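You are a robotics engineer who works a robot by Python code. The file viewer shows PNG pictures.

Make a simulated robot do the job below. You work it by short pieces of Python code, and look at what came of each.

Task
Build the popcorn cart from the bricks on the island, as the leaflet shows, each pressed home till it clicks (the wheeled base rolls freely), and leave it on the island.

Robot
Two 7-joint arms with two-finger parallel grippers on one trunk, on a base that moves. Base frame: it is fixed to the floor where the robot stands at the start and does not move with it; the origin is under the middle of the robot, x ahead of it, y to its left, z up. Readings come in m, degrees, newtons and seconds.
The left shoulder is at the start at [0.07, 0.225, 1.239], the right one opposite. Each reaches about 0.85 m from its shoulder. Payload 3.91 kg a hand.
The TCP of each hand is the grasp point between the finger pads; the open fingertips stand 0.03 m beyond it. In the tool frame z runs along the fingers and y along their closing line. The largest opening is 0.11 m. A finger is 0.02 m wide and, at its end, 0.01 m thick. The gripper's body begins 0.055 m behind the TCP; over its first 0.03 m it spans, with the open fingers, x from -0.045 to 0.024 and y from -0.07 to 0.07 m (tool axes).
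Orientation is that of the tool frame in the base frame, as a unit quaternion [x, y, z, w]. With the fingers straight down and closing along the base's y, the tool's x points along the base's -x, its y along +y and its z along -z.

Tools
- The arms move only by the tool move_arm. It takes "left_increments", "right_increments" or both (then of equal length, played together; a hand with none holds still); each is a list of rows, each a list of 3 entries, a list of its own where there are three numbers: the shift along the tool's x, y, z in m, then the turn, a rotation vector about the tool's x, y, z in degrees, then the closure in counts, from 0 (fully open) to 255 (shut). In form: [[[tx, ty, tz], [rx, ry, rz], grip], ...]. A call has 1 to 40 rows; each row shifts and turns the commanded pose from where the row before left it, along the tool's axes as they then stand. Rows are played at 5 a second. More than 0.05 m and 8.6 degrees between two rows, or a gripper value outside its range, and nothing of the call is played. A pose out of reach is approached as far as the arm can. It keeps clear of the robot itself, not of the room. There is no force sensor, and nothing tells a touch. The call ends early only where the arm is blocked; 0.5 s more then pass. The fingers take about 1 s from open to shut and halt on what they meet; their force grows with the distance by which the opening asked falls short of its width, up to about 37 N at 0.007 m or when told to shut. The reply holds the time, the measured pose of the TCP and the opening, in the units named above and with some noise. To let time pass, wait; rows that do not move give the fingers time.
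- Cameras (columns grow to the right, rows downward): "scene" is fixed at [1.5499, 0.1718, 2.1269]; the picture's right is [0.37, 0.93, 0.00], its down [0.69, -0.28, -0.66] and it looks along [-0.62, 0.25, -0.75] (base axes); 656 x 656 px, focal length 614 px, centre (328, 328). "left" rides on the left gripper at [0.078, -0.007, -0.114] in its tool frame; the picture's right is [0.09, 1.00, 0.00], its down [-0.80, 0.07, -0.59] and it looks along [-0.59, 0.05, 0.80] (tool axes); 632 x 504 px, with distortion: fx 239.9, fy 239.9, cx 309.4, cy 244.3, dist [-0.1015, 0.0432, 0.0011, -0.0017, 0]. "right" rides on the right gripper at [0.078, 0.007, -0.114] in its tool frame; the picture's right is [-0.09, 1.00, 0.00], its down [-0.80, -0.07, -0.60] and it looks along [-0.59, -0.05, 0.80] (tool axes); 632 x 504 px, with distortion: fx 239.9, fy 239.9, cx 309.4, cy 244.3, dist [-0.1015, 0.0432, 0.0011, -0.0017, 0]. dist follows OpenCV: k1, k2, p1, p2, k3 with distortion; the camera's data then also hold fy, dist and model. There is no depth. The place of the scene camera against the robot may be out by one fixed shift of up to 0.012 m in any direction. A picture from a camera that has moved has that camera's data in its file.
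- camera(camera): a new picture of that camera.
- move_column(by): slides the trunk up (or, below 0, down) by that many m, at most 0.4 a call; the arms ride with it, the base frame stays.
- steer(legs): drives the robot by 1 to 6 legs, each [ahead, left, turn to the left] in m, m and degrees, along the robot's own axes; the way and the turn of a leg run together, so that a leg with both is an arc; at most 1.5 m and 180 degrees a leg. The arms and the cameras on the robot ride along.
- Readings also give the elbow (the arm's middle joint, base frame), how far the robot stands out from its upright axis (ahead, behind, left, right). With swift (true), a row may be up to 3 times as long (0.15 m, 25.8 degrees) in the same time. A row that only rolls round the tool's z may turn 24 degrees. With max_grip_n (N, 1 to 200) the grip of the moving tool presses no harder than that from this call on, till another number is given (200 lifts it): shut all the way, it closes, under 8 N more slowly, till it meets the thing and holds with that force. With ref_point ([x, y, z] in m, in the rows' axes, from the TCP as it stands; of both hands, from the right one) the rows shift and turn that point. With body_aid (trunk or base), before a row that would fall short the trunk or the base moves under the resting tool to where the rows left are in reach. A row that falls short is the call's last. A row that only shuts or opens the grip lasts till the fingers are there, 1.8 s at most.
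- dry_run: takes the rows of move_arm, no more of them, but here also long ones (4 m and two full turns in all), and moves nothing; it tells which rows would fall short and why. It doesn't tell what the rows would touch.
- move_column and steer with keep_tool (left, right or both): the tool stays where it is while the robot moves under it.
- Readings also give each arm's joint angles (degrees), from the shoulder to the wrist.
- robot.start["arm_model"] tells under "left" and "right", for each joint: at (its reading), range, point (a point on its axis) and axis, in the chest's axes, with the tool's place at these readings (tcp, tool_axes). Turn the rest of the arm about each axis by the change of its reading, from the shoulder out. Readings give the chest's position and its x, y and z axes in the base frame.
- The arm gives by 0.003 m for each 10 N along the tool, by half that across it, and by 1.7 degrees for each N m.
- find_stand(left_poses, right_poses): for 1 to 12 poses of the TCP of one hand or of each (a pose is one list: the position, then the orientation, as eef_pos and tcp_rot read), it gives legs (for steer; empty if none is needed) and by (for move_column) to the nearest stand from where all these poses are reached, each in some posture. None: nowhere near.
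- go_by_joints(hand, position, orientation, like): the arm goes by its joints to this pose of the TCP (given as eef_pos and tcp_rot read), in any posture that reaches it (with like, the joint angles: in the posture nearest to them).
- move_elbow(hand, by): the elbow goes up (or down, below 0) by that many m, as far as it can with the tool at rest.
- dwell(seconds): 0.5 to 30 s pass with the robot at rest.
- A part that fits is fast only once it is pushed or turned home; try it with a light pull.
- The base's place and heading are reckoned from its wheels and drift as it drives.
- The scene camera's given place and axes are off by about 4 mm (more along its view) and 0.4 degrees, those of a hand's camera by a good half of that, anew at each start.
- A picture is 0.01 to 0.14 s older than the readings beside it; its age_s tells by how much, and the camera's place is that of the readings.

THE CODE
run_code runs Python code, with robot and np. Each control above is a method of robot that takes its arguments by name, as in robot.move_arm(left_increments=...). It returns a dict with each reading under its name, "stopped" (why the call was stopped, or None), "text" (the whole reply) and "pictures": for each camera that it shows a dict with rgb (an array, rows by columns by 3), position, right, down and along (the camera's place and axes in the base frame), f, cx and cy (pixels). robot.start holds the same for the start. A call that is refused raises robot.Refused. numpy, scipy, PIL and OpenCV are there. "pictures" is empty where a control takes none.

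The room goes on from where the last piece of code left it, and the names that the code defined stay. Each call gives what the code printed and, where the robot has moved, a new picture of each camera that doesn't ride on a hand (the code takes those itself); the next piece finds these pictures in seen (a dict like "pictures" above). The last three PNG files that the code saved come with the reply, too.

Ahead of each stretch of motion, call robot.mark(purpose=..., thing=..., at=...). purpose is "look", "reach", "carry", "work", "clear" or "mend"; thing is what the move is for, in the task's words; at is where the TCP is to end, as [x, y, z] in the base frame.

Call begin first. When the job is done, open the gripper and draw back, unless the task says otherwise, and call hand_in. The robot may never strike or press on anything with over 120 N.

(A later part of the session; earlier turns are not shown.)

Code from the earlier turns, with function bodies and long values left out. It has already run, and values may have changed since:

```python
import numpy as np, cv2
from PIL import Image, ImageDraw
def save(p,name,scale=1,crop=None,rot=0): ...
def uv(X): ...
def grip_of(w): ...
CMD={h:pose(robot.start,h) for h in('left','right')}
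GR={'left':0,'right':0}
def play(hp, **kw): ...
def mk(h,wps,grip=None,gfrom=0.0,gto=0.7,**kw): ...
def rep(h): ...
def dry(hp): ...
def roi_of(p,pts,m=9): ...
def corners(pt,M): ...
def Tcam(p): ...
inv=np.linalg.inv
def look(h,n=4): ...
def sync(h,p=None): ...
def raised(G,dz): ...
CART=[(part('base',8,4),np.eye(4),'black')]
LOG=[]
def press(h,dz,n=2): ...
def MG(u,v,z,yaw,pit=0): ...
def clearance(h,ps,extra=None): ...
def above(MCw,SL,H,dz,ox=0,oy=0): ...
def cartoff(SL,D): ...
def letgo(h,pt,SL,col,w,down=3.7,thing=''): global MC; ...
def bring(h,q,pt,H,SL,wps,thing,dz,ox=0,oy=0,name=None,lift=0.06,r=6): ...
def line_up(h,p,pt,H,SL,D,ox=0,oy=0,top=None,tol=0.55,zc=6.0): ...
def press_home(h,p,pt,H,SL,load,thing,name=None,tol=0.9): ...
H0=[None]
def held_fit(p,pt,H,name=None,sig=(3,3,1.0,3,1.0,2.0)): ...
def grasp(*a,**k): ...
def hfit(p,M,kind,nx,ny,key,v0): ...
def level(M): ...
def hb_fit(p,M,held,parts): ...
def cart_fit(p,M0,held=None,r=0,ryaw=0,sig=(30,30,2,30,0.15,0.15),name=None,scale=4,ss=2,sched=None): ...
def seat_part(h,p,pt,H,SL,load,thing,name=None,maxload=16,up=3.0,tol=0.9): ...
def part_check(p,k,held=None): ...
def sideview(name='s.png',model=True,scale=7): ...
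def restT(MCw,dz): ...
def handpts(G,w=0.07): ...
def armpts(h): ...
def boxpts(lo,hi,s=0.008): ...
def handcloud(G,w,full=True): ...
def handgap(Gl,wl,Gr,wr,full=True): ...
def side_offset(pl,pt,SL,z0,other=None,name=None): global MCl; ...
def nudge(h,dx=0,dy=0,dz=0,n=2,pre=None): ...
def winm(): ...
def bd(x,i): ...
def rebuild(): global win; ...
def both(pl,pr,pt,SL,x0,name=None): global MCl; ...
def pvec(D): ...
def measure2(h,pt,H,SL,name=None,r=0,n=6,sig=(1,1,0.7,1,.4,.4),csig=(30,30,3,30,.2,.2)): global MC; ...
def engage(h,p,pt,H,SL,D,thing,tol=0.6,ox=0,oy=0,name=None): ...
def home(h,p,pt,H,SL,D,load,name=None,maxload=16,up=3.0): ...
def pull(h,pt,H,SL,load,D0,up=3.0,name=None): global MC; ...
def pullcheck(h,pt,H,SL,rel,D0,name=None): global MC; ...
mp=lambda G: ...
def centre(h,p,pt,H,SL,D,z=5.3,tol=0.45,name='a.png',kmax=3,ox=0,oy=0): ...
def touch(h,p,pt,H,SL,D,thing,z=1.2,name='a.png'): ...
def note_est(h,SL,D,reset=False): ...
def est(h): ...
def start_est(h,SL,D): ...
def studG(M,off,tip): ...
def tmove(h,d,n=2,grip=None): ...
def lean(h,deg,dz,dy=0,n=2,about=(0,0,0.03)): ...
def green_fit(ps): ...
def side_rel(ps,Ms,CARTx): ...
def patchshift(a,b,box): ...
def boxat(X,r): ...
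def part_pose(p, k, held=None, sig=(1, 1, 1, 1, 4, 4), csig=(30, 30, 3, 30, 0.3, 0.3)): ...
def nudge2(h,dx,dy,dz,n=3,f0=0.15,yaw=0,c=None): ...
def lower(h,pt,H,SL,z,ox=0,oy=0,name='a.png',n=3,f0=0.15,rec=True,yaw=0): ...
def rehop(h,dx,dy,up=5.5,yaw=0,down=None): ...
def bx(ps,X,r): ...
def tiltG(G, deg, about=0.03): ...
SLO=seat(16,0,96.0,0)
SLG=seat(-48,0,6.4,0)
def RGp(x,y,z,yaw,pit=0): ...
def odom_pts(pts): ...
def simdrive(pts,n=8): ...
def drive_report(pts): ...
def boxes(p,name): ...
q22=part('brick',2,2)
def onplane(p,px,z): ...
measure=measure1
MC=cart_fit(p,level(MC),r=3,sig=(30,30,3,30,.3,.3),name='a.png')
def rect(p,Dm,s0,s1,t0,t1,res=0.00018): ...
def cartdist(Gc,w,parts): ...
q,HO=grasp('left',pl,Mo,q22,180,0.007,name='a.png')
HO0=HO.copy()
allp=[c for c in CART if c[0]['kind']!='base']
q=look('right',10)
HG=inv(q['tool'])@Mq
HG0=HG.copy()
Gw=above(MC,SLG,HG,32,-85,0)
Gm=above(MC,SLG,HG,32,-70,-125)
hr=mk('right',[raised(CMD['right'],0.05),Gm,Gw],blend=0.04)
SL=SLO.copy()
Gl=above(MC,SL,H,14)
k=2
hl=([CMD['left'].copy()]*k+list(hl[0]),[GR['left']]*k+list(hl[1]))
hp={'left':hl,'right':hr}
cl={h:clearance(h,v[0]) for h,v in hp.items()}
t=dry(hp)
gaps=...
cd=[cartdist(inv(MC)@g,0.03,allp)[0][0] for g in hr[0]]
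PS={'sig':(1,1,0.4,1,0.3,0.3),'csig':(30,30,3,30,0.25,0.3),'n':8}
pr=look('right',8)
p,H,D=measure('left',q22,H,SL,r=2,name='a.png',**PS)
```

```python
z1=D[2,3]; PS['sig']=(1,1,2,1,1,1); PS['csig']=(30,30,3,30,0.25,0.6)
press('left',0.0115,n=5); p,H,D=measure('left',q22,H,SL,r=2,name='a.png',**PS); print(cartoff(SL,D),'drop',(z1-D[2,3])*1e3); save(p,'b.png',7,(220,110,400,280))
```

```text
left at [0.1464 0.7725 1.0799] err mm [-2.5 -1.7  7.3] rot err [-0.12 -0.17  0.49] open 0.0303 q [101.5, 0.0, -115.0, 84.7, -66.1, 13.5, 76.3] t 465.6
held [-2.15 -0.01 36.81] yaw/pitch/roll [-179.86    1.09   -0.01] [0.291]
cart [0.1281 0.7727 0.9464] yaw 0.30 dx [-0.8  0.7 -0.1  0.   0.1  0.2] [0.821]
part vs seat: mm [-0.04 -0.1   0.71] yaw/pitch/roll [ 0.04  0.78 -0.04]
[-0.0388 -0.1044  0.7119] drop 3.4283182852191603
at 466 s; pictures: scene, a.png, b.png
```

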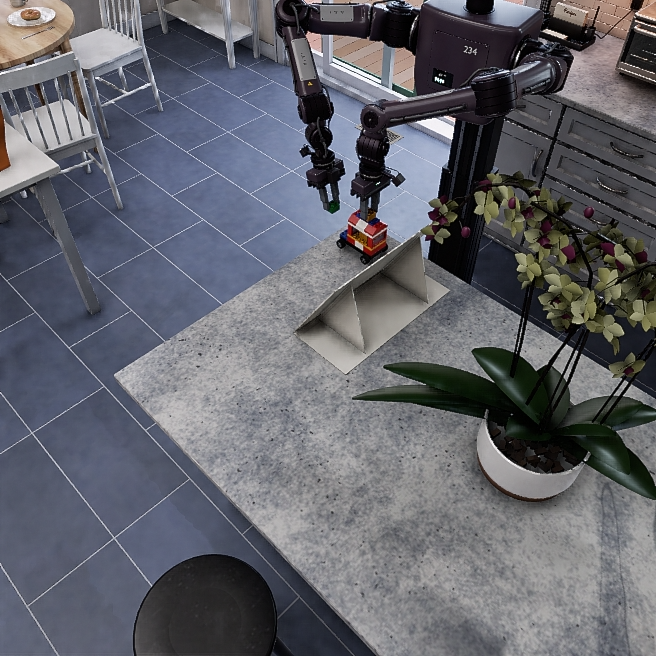

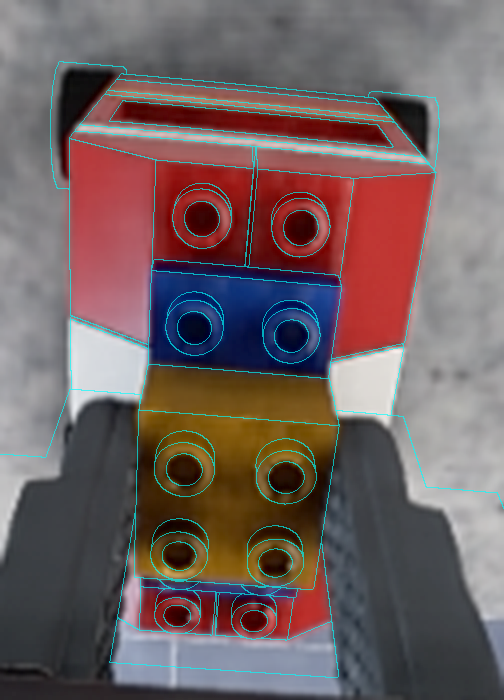

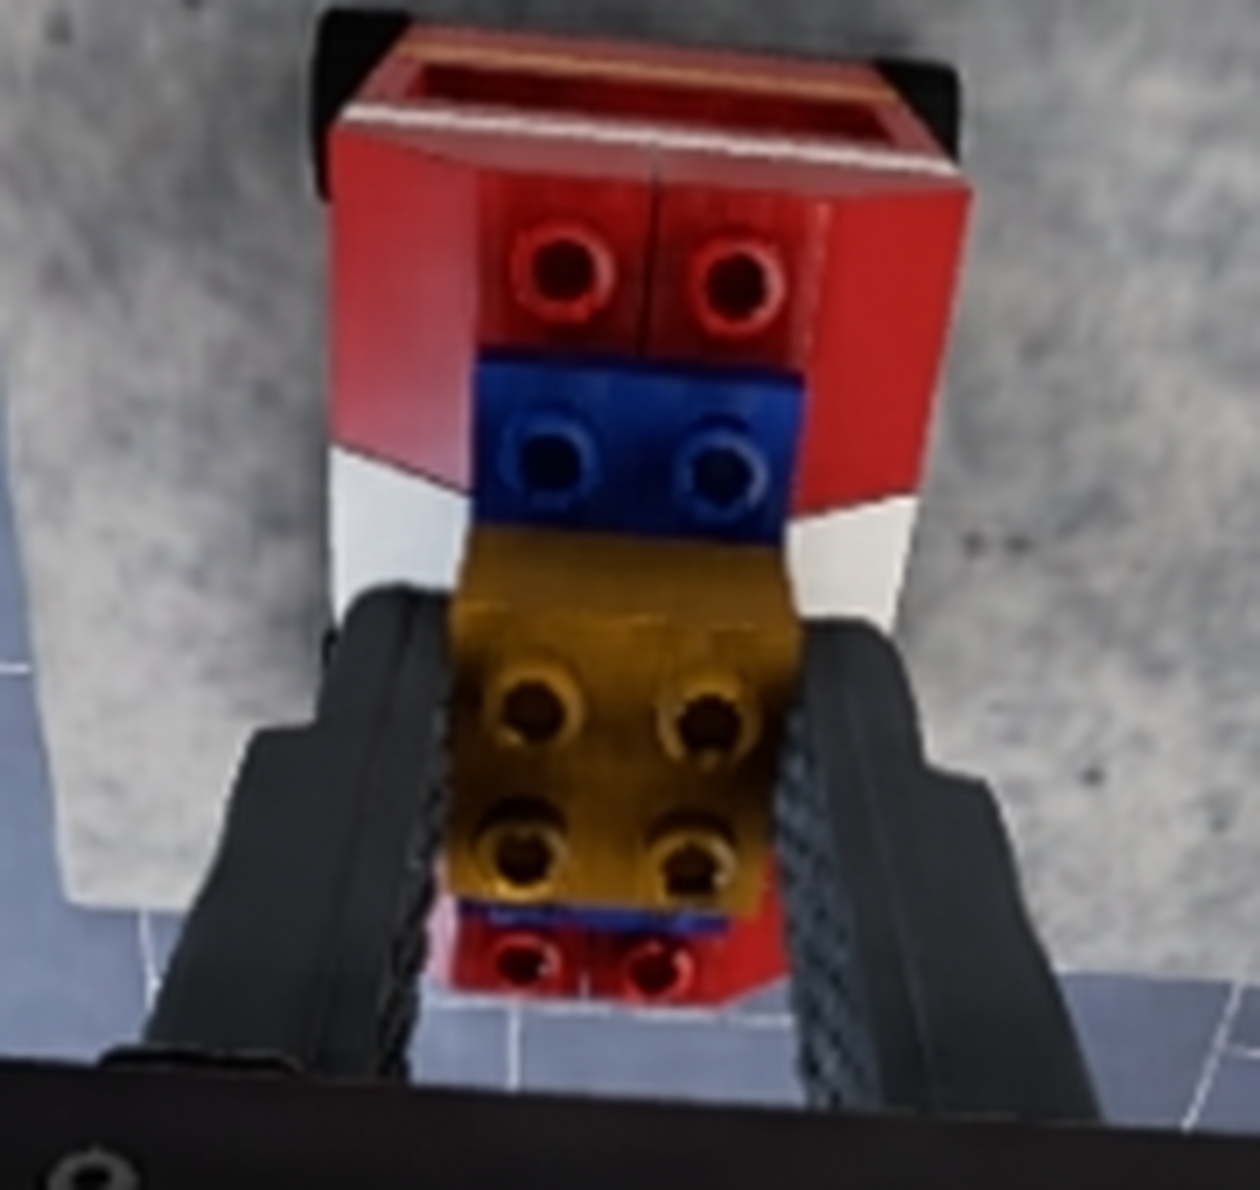

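```python
ok,p,H,D=pull('left',q22,H,SL,10.3,D,up=3.2,name='a.png'); print(ok,cartoff(SL,D),MC[2,3])
```

```text
left at [0.1478 0.7724 1.0826] err mm [-1.2 -1.2 -3.5] rot err [-0.05 -0.5   0.27] open 0.0303 q [101.9, 0.4, -114.6, 85.8, -66.7, 13.3, 76.7] t 467.0
held [-2.07 -0.01 36.74] yaw/pitch/roll [-179.93    1.01    0.01] [0.294]
cart [0.13   0.7727 0.9494] yaw 0.23 dx [-0.1  0.3  0.3 -0.   0.2  0. ] [0.818]
part vs seat: mm [-0.06 -0.09  0.48] yaw/pitch/roll [ 0.01  0.57 -0.22]
HOLDS
True [-0.0602 -0.0857  0.4779] 0.9493730181001214
at 467 s; pictures: scene, a.png
```

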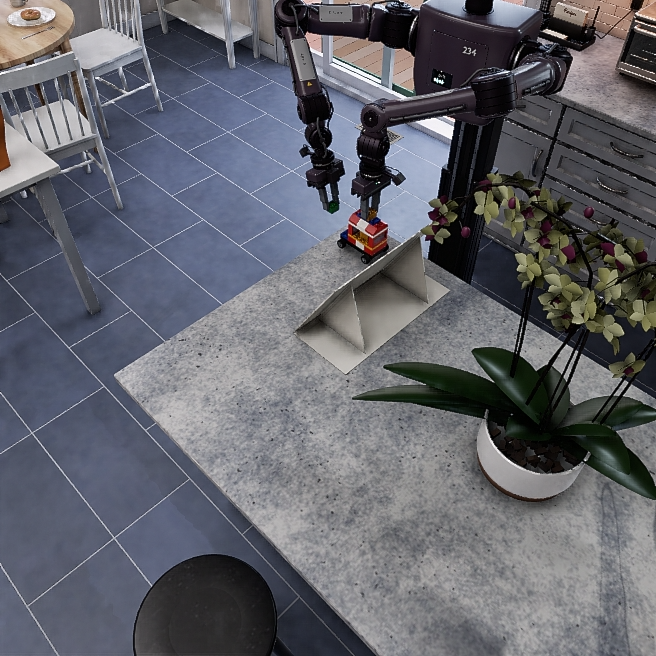

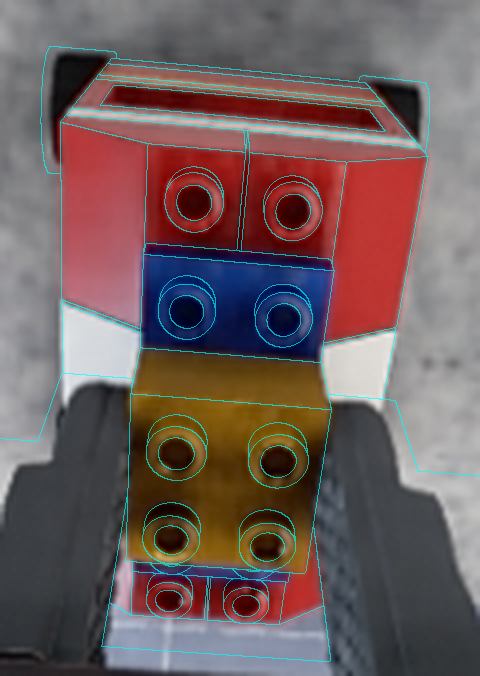

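```python
p=letgo('left',q22,SL,'orange',0.054,down=3.0,thing='orange brick'); part_pose(p,-1); part_pose(p,-2)
allp=[c for c in CART if c[0]['kind']!='base']
Gpark=MG(0.22,0.945,1.11,150)
hl=mk('left',[raised(CMD['left'],0.05),MG(0.16,0.89,1.125,168),Gpark],grip=grip_of(0.08),gfrom=0.4,blend=0.03)
H=HG.copy(); H0[0]=HG0.copy(); SL=SLG.copy(); Gg=above(MC,SL,H,14,-6,0)
hr=mk('right',[above(MC,SL,H,22,-14,0),Gg],blend=0.015,vend=0.008)
k=max(0,len(hl[0])-len(hr[0])+1); hr=([CMD['right'].copy()]*k+list(hr[0]),[GR['right']]*k+list(hr[1]))
hp={'left':hl,'right':hr}; cl={h:clearance(h,v[0]) for h,v in hp.items()}; print(len(hl[0]),len(hr[0]),k,cl); t=dry(hp); print(t)
gaps=[handgap(hl[0][min(i,len(hl[0])-1)],0.08,hr[0][min(i,len(hr[0])-1)],0.03) for i in range(max(len(hl[0]),len(hr[0])))]; print(gaps)
print([cartdist(inv(MC)@g,0.03,allp)[0][:2] for g in hr[0][k:]]); print([cartdist(inv(MC)@g,0.054,allp)[0][:2] for g in hl[0]])
print(cartdist(inv(MC)@above(MC,SL,H,0),0.05,[c for c in allp if c[1][2,3]>0.06]))
```

```text
cart [0.1288 0.7717 0.9476] yaw 0.14 dx [-1.2 -1.   0.9 -0.1  0.2  0. ] [0.803]
part -1 orange xyz [-0.1  -0.16  0.25] angles [ 0.04 -0.45  0.2 ] sg [0.08 0.05 0.11 0.09 0.16 0.19] [0.81]
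part -2 blue xyz [-0.   -0.05  0.28] angles [-0.09 -0.65 -0.38] sg [0.06 0.08 0.15 0.12 0.2  0.34] [0.808]
9 10 5 {'left': (np.float64(0.154), np.float64(0.086), np.float64(0.0), array([ 110.,   25., -115.,  132.,  -66.,    3.,   64.])), 'right': (np.float64(0.239), np.float64(0.154), np.float64(0.0), array([  94.,   40., -122.,  105.,  -47.,    0.,   71.]))}
every row is in reach
[np.float64(0.095), np.float64(0.101), np.float64(0.11), np.float64(0.116), np.float64(0.122), np.float64(0.123), np.float64(0.119), np.float64(0.114), np.float64(0.113), np.float64(0.111)]
[(np.float64(60.1), 'blue'), (np.float64(42.0), 'blue'), (np.float64(30.9), 'blue'), (np.float64(18.2), 'red'), (np.float64(12.5), 'red')]
[(np.float64(11.0), 'orange'), (np.float64(17.5), 'orange'), (np.float64(30.6), 'orange'), (np.float64(30.4), 'orange'), (np.float64(43.9), 'orange'), (np.float64(66.3), 'red'), (np.float64(80.4), 'red'), (np.float64(93.3), 'red'), (np.float64(100.5), 'red')]
[(np.float64(13.8), 'red', [-16.0, -16.0, 70.0]), (np.float64(13.8), 'red', [-16.0, 16.0, 70.0]), (np.float64(14.0), 'blue', [16.0, 0.0, 90.0]), (np.float64(17.5), 'white', [16.0, 0.0, 64.0])]
at 469 s; pictures: scene
```

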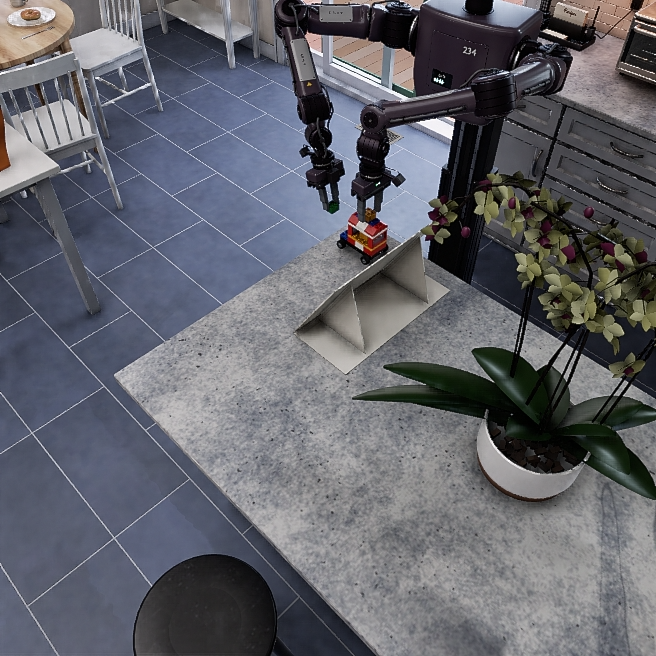

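```python
Gg=above(MC,SL,H,14,-8,0)
hr=mk('right',[above(MC,SL,H,22,-16,0),Gg],blend=0.015,vend=0.008)
k=max(0,len(hl[0])-len(hr[0])+1); hr=([CMD['right'].copy()]*k+list(hr[0]),[GR['right']]*k+list(hr[1]))
hp={'left':hl,'right':hr}; t=dry(hp); assert 'every row' in t
robot.mark(purpose='carry',thing='green brick',at=above(MC,SL,H,0)[:3,3].tolist())
play(hp); rep('left'); rep('right')
PS={'sig':(1,1,0.4,1,0.3,0.3),'csig':(30,30,3,30,0.25,0.3),'n':8}
p,H,D=measure('right',q22,H,SL,r=5,name='a.png',**PS); print(cartoff(SL,D)); start_est('right',SL,D)
pl=look('left',10); r=roi_of(pl,np.concatenate([corners(a,MC@m) for a,m,_ in CART]),14); print(r); save(pl,'b.png',7,tuple(r),0)
```

```text
left at [0.2417 0.9356 1.1105] err mm [1.4 0.4 0.5] rot err [ 0.    0.   -0.09] open 0.0792 q [111.4, 24.4, -115.2, 132.2, -65.2, 3.9, 65.3] t 471.0
right at [0.0647 0.7728 1.0049] err mm [-0.4  1.5 -1.8] rot err [-0.2  -0.03  0.19] open 0.0303 q [94.8, 41.1, -123.1, 106.3, -46.6, -0.1, 70.9] t 471.0
held [ 1.81  0.06 39.1 ] yaw/pitch/roll [-0.14 14.61 -0.18] [0.619]
cart [0.1269 0.7723 0.9479] yaw 0.05 dx [-1.9  0.6  0.3 -0.1  0.1  0.1] [0.549]
part vs seat: mm [-6.31  0.73 12.13] yaw/pitch/roll [ 0.19  0.25 -0.09]
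[-6.3057  0.7303 12.1323]
(np.float64(393.023459611386), np.float64(99.29342828031977), np.float64(577.0350309883863), np.float64(271.9980290214072))
at 471 s; pictures: scene, a.png, b.png
```

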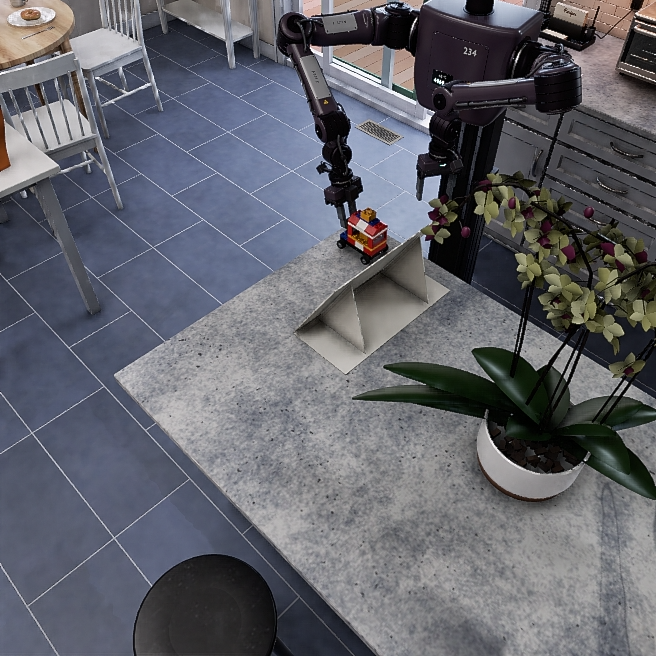

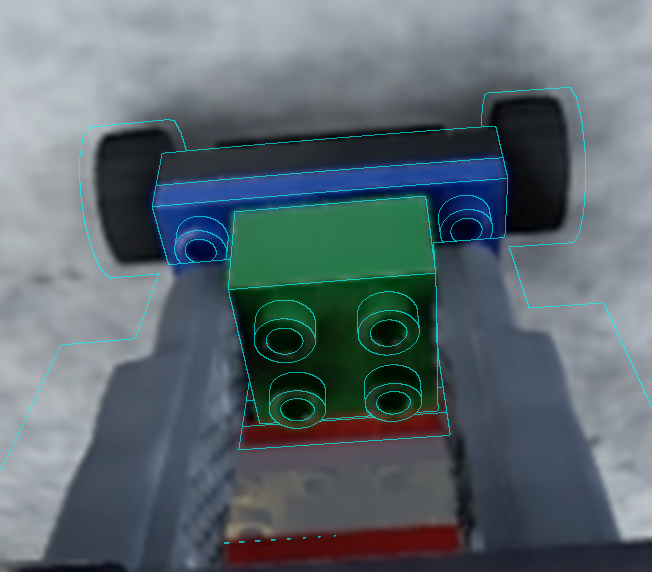

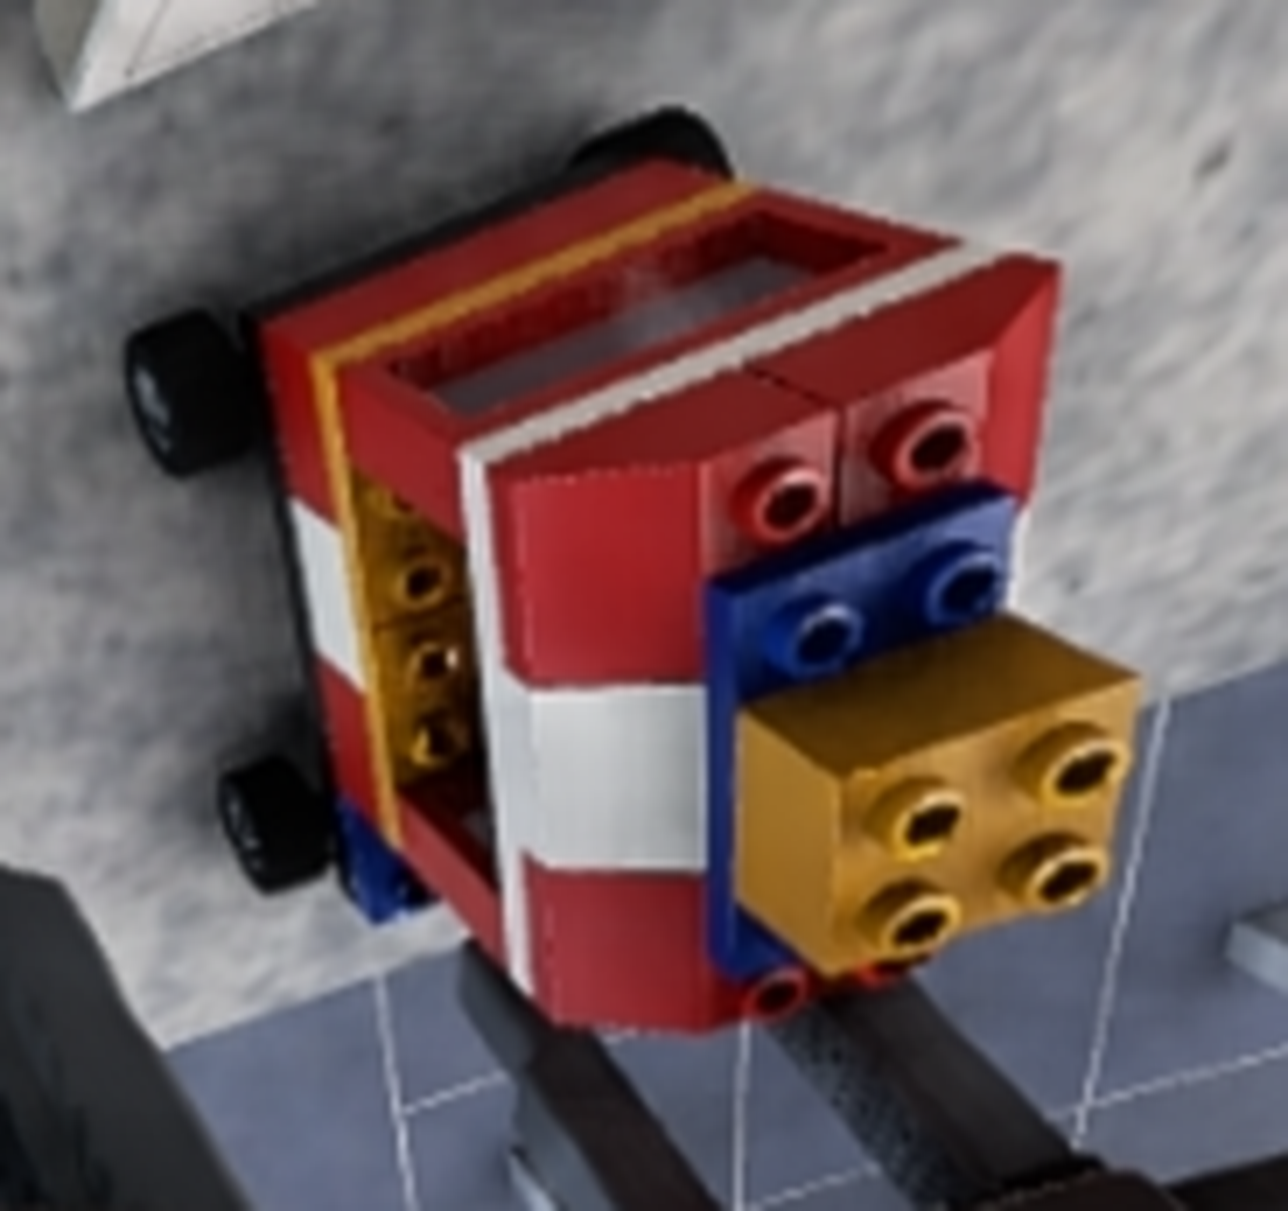

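```python
p,H,D=lower('right',q22,H,SL,6.5,ox=-0.6,f0=0.35,yaw=-0.15); print(est('right'))
```

```text
held [ 2.    0.1  38.77] yaw/pitch/roll [ 0.   14.65 -0.16] [0.672]
cart [0.1282 0.7707 0.9483] yaw 0.17 dx [ 1.3 -1.6  0.4  0.1 -0.1  0.4] [0.576]
part vs seat: mm [-2.51 -0.35  8.  ] yaw/pitch/roll [-0.22 -0.14 -0.05]
   -> [-2.51 -0.35  8.  ] aimed -0.6 0 6.5
[-1.8577 -0.236   7.5133]
at 472 s; pictures: scene, a.png
```

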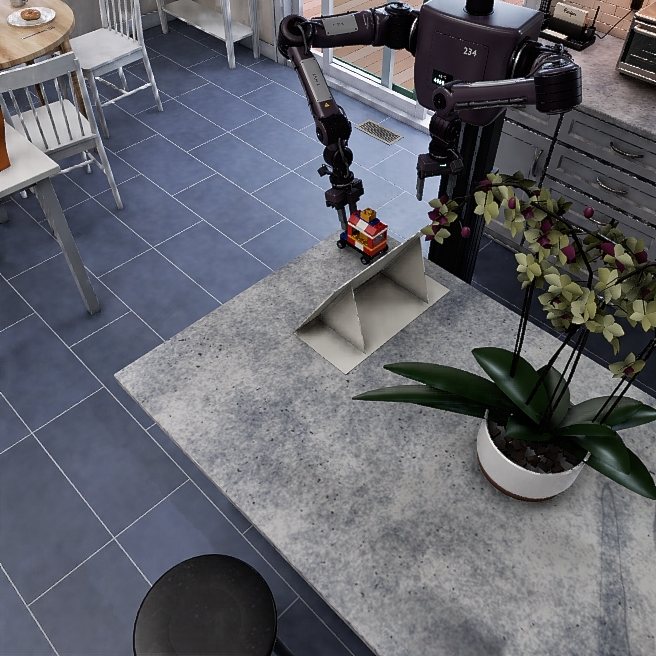

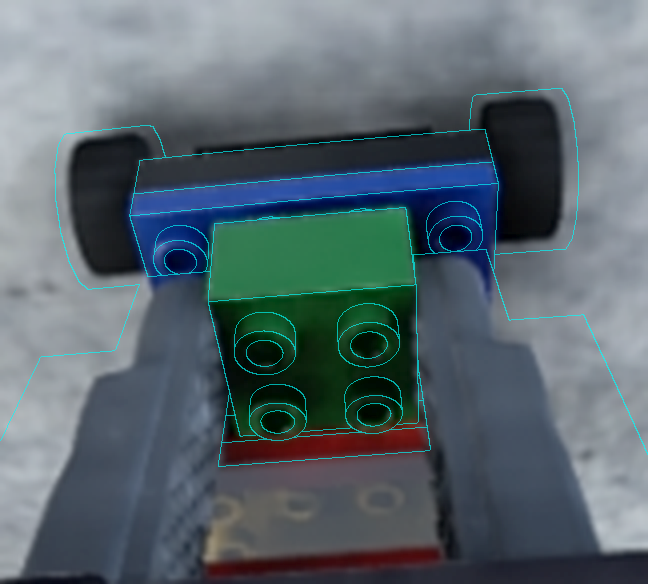

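```python
for k in (-2,-1):
    L=LOG[k]; print(np.round(uv(L['p']['tool'][:3,3])[0],4),'cmd',np.round(uv(L['cmd'][:3,3])[0],4),'cart',np.round(uv(L['MC'][:3,3])[0],4),'with H0:',np.round(cartoff(SL,inv(L['MC']@SL)@L['p']['tool']@HG0),2))
pl2=look('left',10)
def pix(p,X):
    C=inv(Tcam(p)); Y=C[:3,:3]@X+C[:3,3]; x,y=Y[0]/Y[2],Y[1]/Y[2]; r2=x*x+y*y; f=1-0.1015*r2+0.0432*r2*r2; return np.array([239.9*x*f+309.4,239.9*y*f+244.3])
Xf=(LOG[-1]['p']['tool']@[-0.01,0.027,0.0,1])[:3]; Xc=(MC@[0.04,0.0,0.09,1])[:3]
def bb(c,r): return [int(c[0]-r),int(c[1]-r),int(c[0]+r),int(c[1]+r)]
Jf=np.array([pix(pl2,Xf+MC[:3,i]*1e-3)-pix(pl2,Xf) for i in range(3)]); Jc=np.array([pix(pl2,Xc+MC[:3,i]*1e-3)-pix(pl2,Xc) for i in range(3)]); print(pix(pl2,Xf),np.round(Jf,2),pix(pl2,Xc),np.round(Jc,2))
Btab=[520,100,590,150]
print('table',patchshift(pl,pl2,Btab),'cart',patchshift(pl,pl2,bb(pix(pl2,Xc),25)))
a=np.hstack([np.clip(k['rgb'][200:290,420:560],0,255).astype(np.uint8) for k in (pl,pl2)]); Image.fromarray(a).resize((a.shape[1]*6,a.shape[0]*6),Image.BICUBIC).save('b.png')
```

```text
[0.0647 0.7728 1.0049] cmd [0.0646 0.7713 1.0067] cart [0.1269 0.7723 0.9479] with H0: [-5.98  0.69 11.83]
[0.0701 0.7701 1.0011] cmd [0.0703 0.7706 1.001 ] cart [0.1282 0.7707 0.9483] with H0: [-1.91 -0.45  7.43]
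[470.5193 244.0618] [[-0.04 -0.61]
 [-0.84  0.28]
 [ 0.43  0.49]] [517.2827 182.8128] [[ 0.06 -1.  ]
 [-1.25  0.45]
 [ 0.82  0.43]]
table [1.33 0.47] cart [1.41 0.51]
at 472 s; pictures: b.png
```

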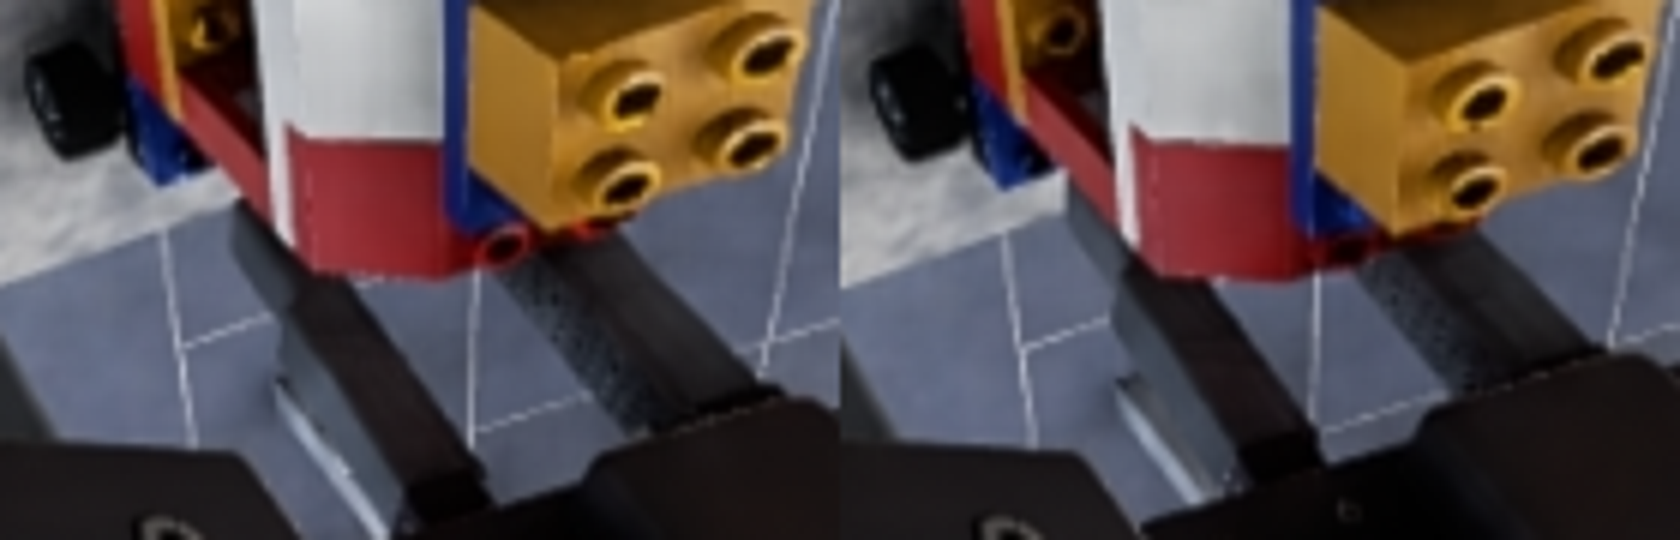

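```python
PS['sig']=(0.3,1,0.15,1,0.2,0.3)
nudge2('right',2.1,0.35,-1.4,n=3,f0=0.4,yaw=0.1)
p,H,D=measure('right',q22,HG0.copy(),SL,r=2,name='a.png',**PS); print(cartoff(SL,D))
pl3=look('left',10); print('table',patchshift(pl2,pl3,Btab),'cart',patchshift(pl2,pl3,bb(pix(pl2,Xc),25)))
save(p,'b.png',8,(240,140,380,280))
```

```text
held [ 1.81  0.05 39.27] yaw/pitch/roll [-0.08 14.72 -0.19] [0.713]
cart [0.1274 0.7717 0.9478] yaw 0.26 dx [-0.8  1.  -0.5  0.1  0.1  0.4] [0.557]
part vs seat: mm [0.8  0.55 5.54] yaw/pitch/roll [-0.47 -0.08 -0.15]
[0.8045 0.5495 5.5358]
table [ 0.06 -0.11] cart [-0.03 -0.08]
at 473 s; pictures: scene, a.png, b.png
```

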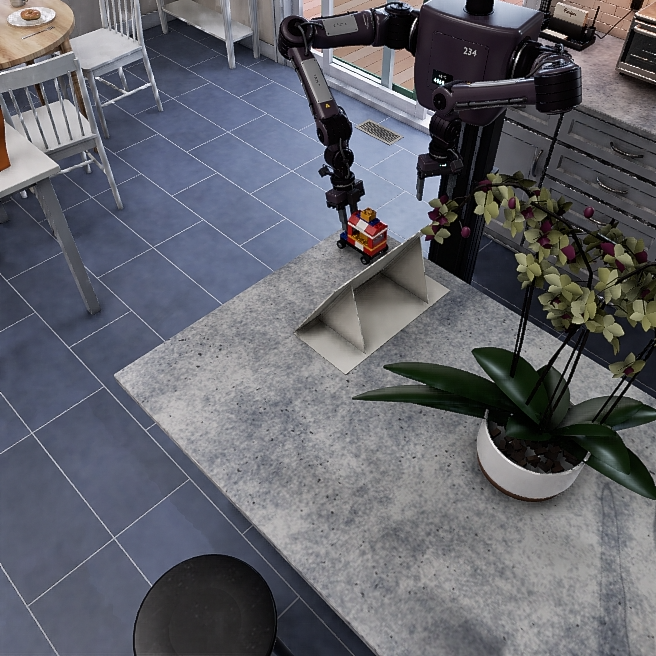

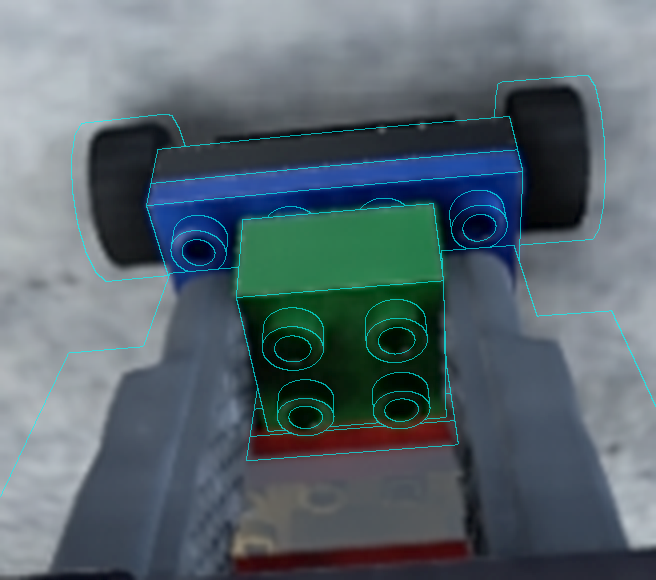

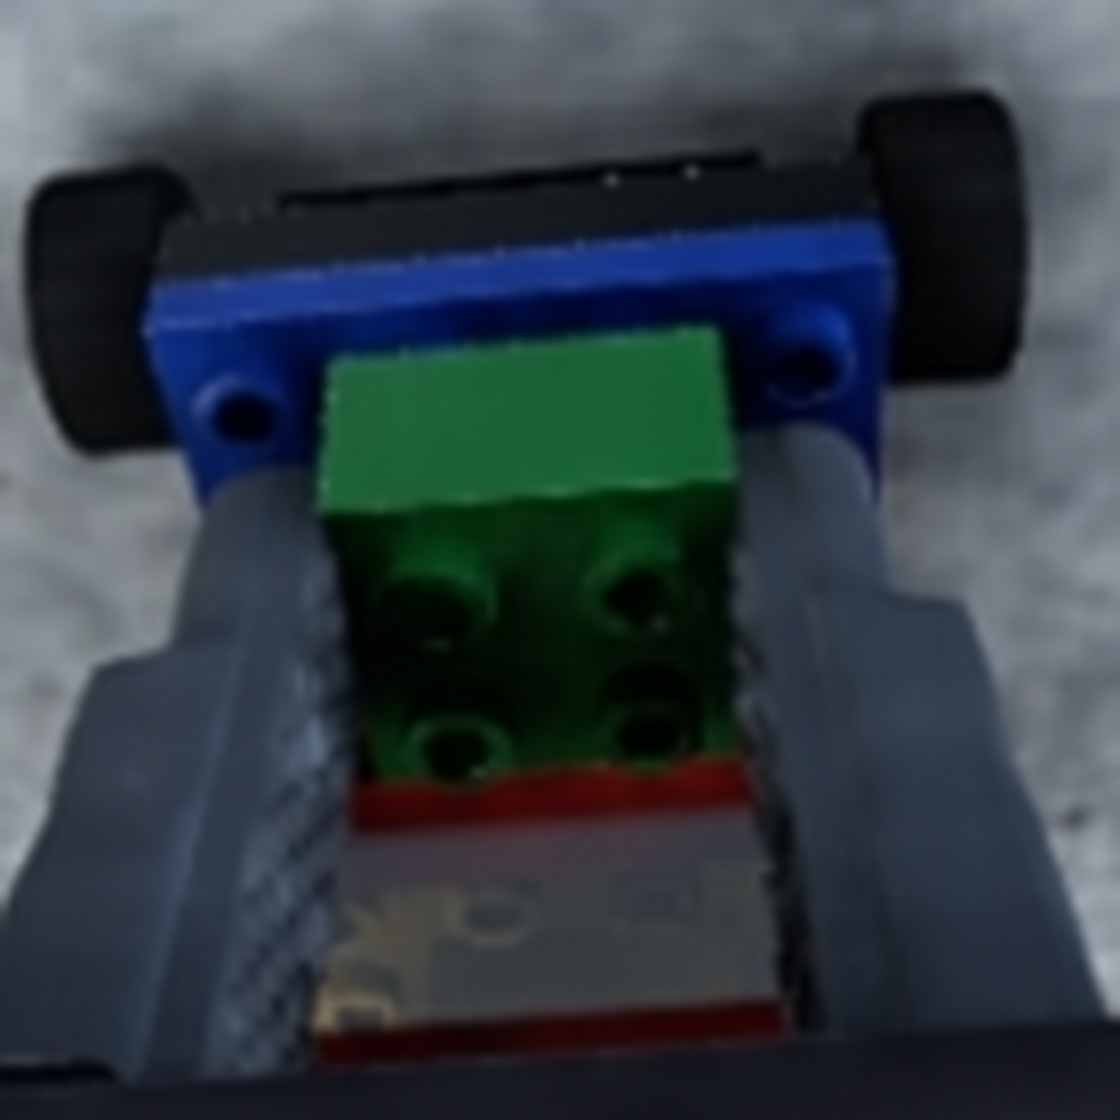

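```python
robot.mark(purpose='work',thing='green brick',at=above(MC,SL,H,0)[:3,3].tolist())
nudge2('right',-0.25,-0.4,-4.3,n=4,f0=0.0,yaw=0.25)
p,H,D=measure('right',q22,HG0.copy(),SL,r=2,name='a.png',**PS); print(cartoff(SL,D))
pl4=look('left',10); print('table',patchshift(pl2,pl4,Btab),'cart',patchshift(pl2,pl4,bb(pix(pl2,Xc),25)))
save(p,'b.png',8,(240,140,380,280))
```

```text
held [ 1.72 -0.03 39.36] yaw/pitch/roll [-0.25 14.68 -0.32] [0.685]
cart [0.1278 0.7728 0.9481] yaw 0.20 dx [ 0.4  1.1  0.4 -0.1  0.1  0.1] [0.51]
part vs seat: mm [1.22 0.22 2.22] yaw/pitch/roll [-0.    0.23 -0.15]
[1.2187 0.2171 2.2194]
table [-0.08  0.11] cart [-0.12  0.13]
at 474 s; pictures: scene, a.png, b.png
```

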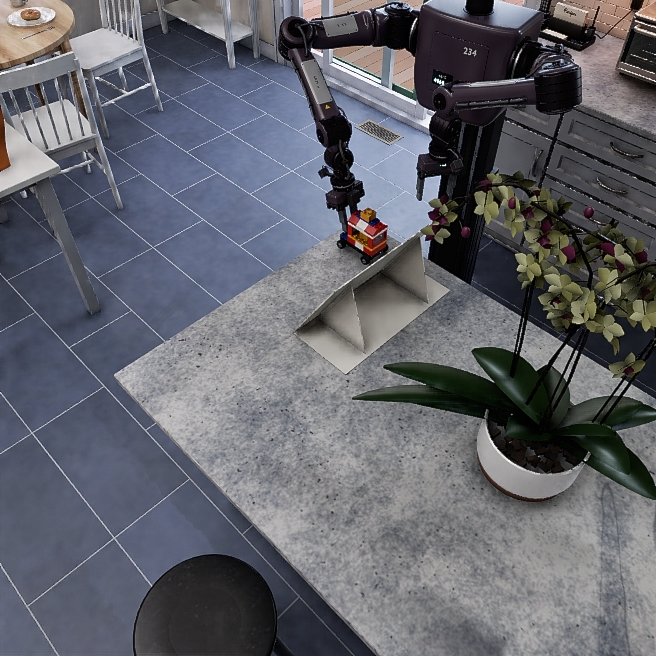

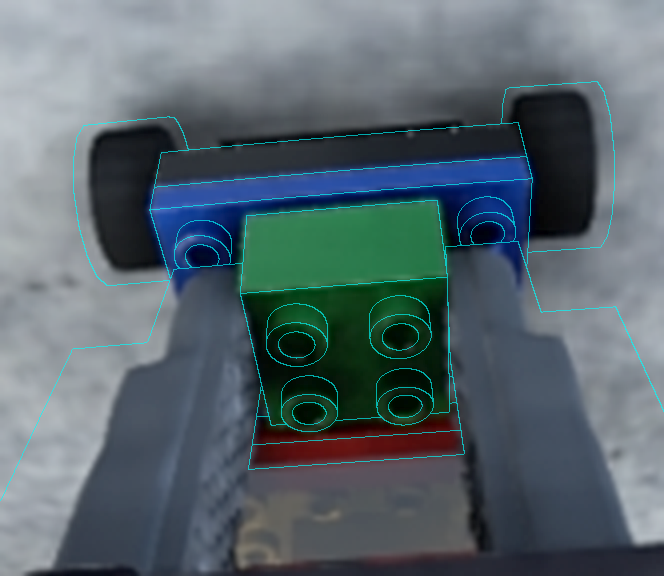

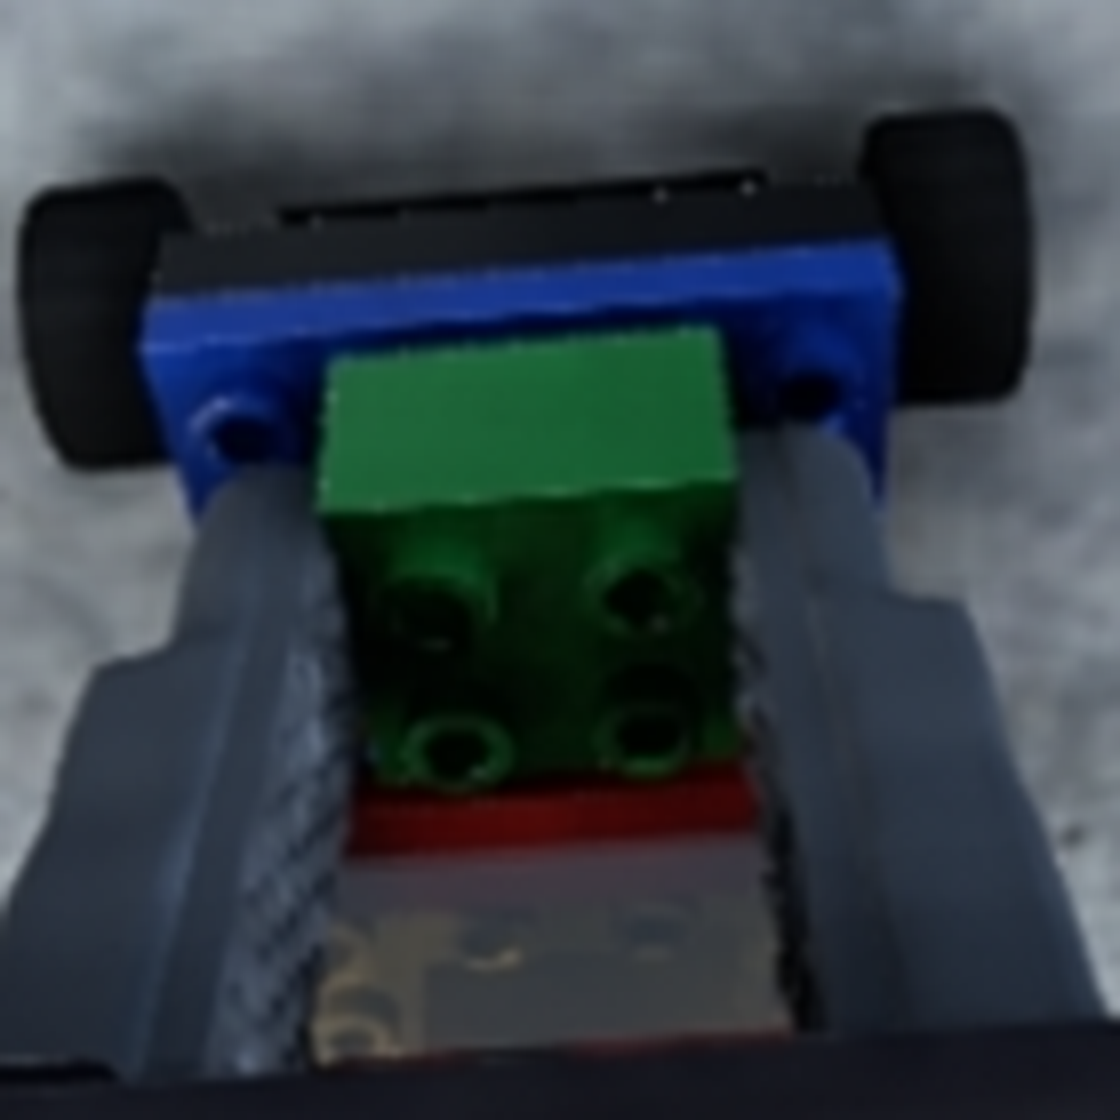

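```python
z1=D[2,3]; D1=D.copy(); p_before=p
PS['sig']=(1,1,1,1,1,1); PS['csig']=(30,30,3,30,0.25,0.8)
press('right',0.010,n=5); p,H,D=measure('right',q22,H,SL,r=2,name='a.png',**PS); print(cartoff(SL,D),'drop',(z1-D[2,3])*1e3)
pl5=look('left',10); print('table',patchshift(pl2,pl5,Btab),'cart',patchshift(pl2,pl5,bb(pix(pl2,Xc),25)))
save(p,'b.png',8,(240,140,380,280))
```

```text
right at [0.0727 0.7713 0.9917] err mm [0.2 0.9 6.4] rot err [-0.1  -0.49  0.  ] open 0.0303 q [92.2, 39.1, -122.8, 103.6, -45.2, -0.6, 70.2] t 475.1
held [ 1.83 -0.09 39.53] yaw/pitch/roll [-0.41 15.07 -0.54] [0.399]
cart [0.1289 0.7712 0.9461] yaw 0.02 dx [ 1.  -1.6 -2.1 -0.2  0.1  0.4] [0.504]
part vs seat: mm [-0.04  0.15  0.23] yaw/pitch/roll [ 0.    0.05 -0.52]
[-0.045  0.149  0.23 ] drop 1.9893294889864188
table [ 0.67 -0.53] cart [ 0.5  -0.51]
at 475 s; pictures: scene, a.png, b.png
```

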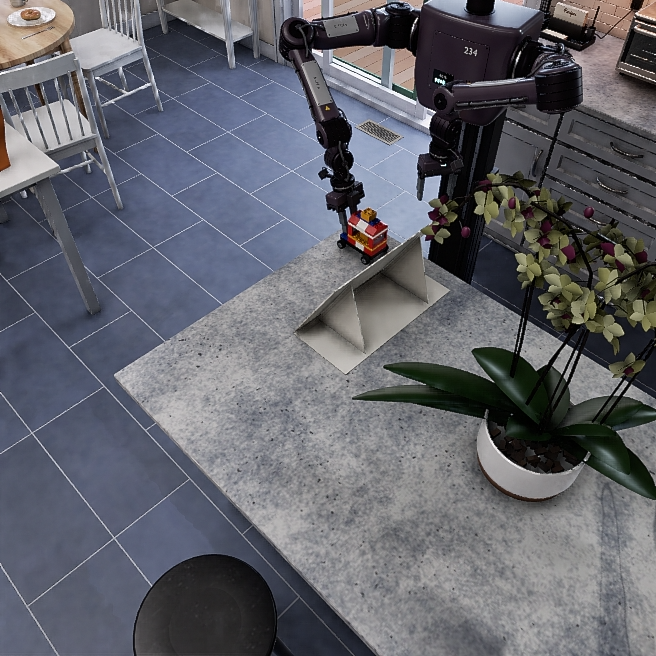

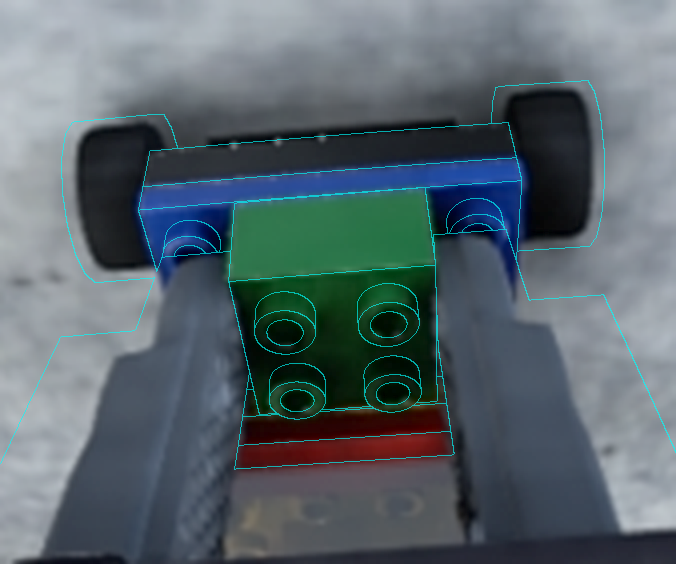

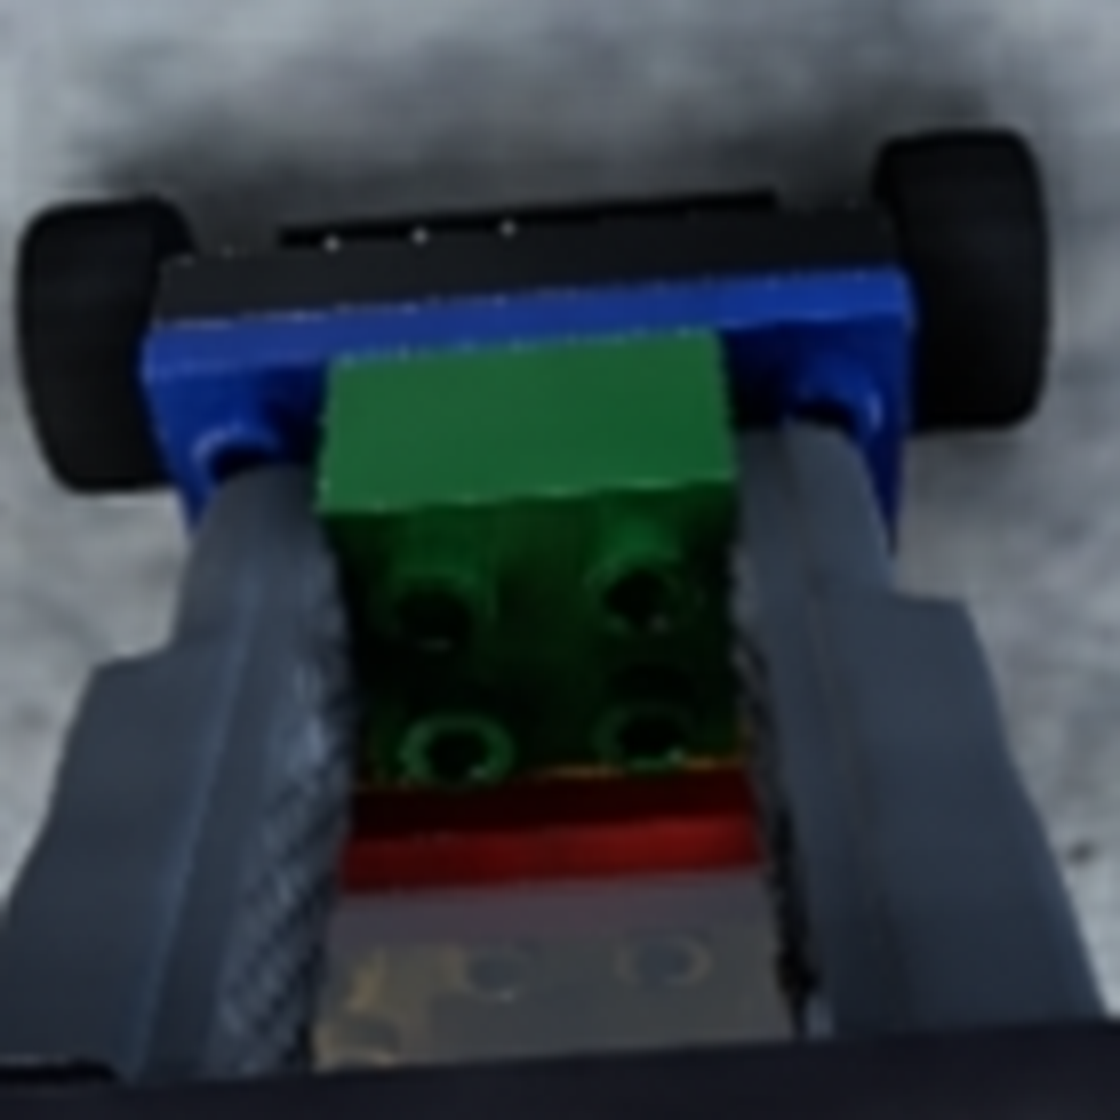

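```python
ok,p,H,D=pull('right',q22,H,SL,7.5,D,up=3.0,name='a.png'); print(ok,cartoff(SL,D),MC[2,3])
pl6=look('left',10); Xf2=(MC@[-0.04,0.04,0.0,1])[:3]
print('table',patchshift(pl2,pl6,Btab),'cart rear',patchshift(pl2,pl6,bb(pix(pl2,Xc),25)),'front',patchshift(pl2,pl6,bb(pix(pl2,Xf2),10)))
save(p,'b.png',8,(240,140,380,280))
```

```text
right at [0.0704 0.7706 0.9943] err mm [-1.6 -0.6 -1.5] rot err [-0.17  0.32  0.13] open 0.0303 q [92.6, 39.2, -122.5, 104.1, -46.3, -0.6, 70.7] t 476.6
held [ 1.99  0.01 39.27] yaw/pitch/roll [-0.2  15.15 -0.3 ] [0.448]
cart [0.1264 0.7702 0.9479] yaw -0.27 dx [ 0.4 -0.5  0.1 -0.3 -0.2  0.7] [0.573]
part vs seat: mm [-0.59  0.42  0.83] yaw/pitch/roll [0.5  0.65 0.27]
HOLDS
True [-0.5927  0.4244  0.8319] 0.9478870825520397
table [-0.23  0.21] cart rear [ 0.6  -0.23] front [1.  1.7]
at 477 s; pictures: scene, a.png, b.png
```

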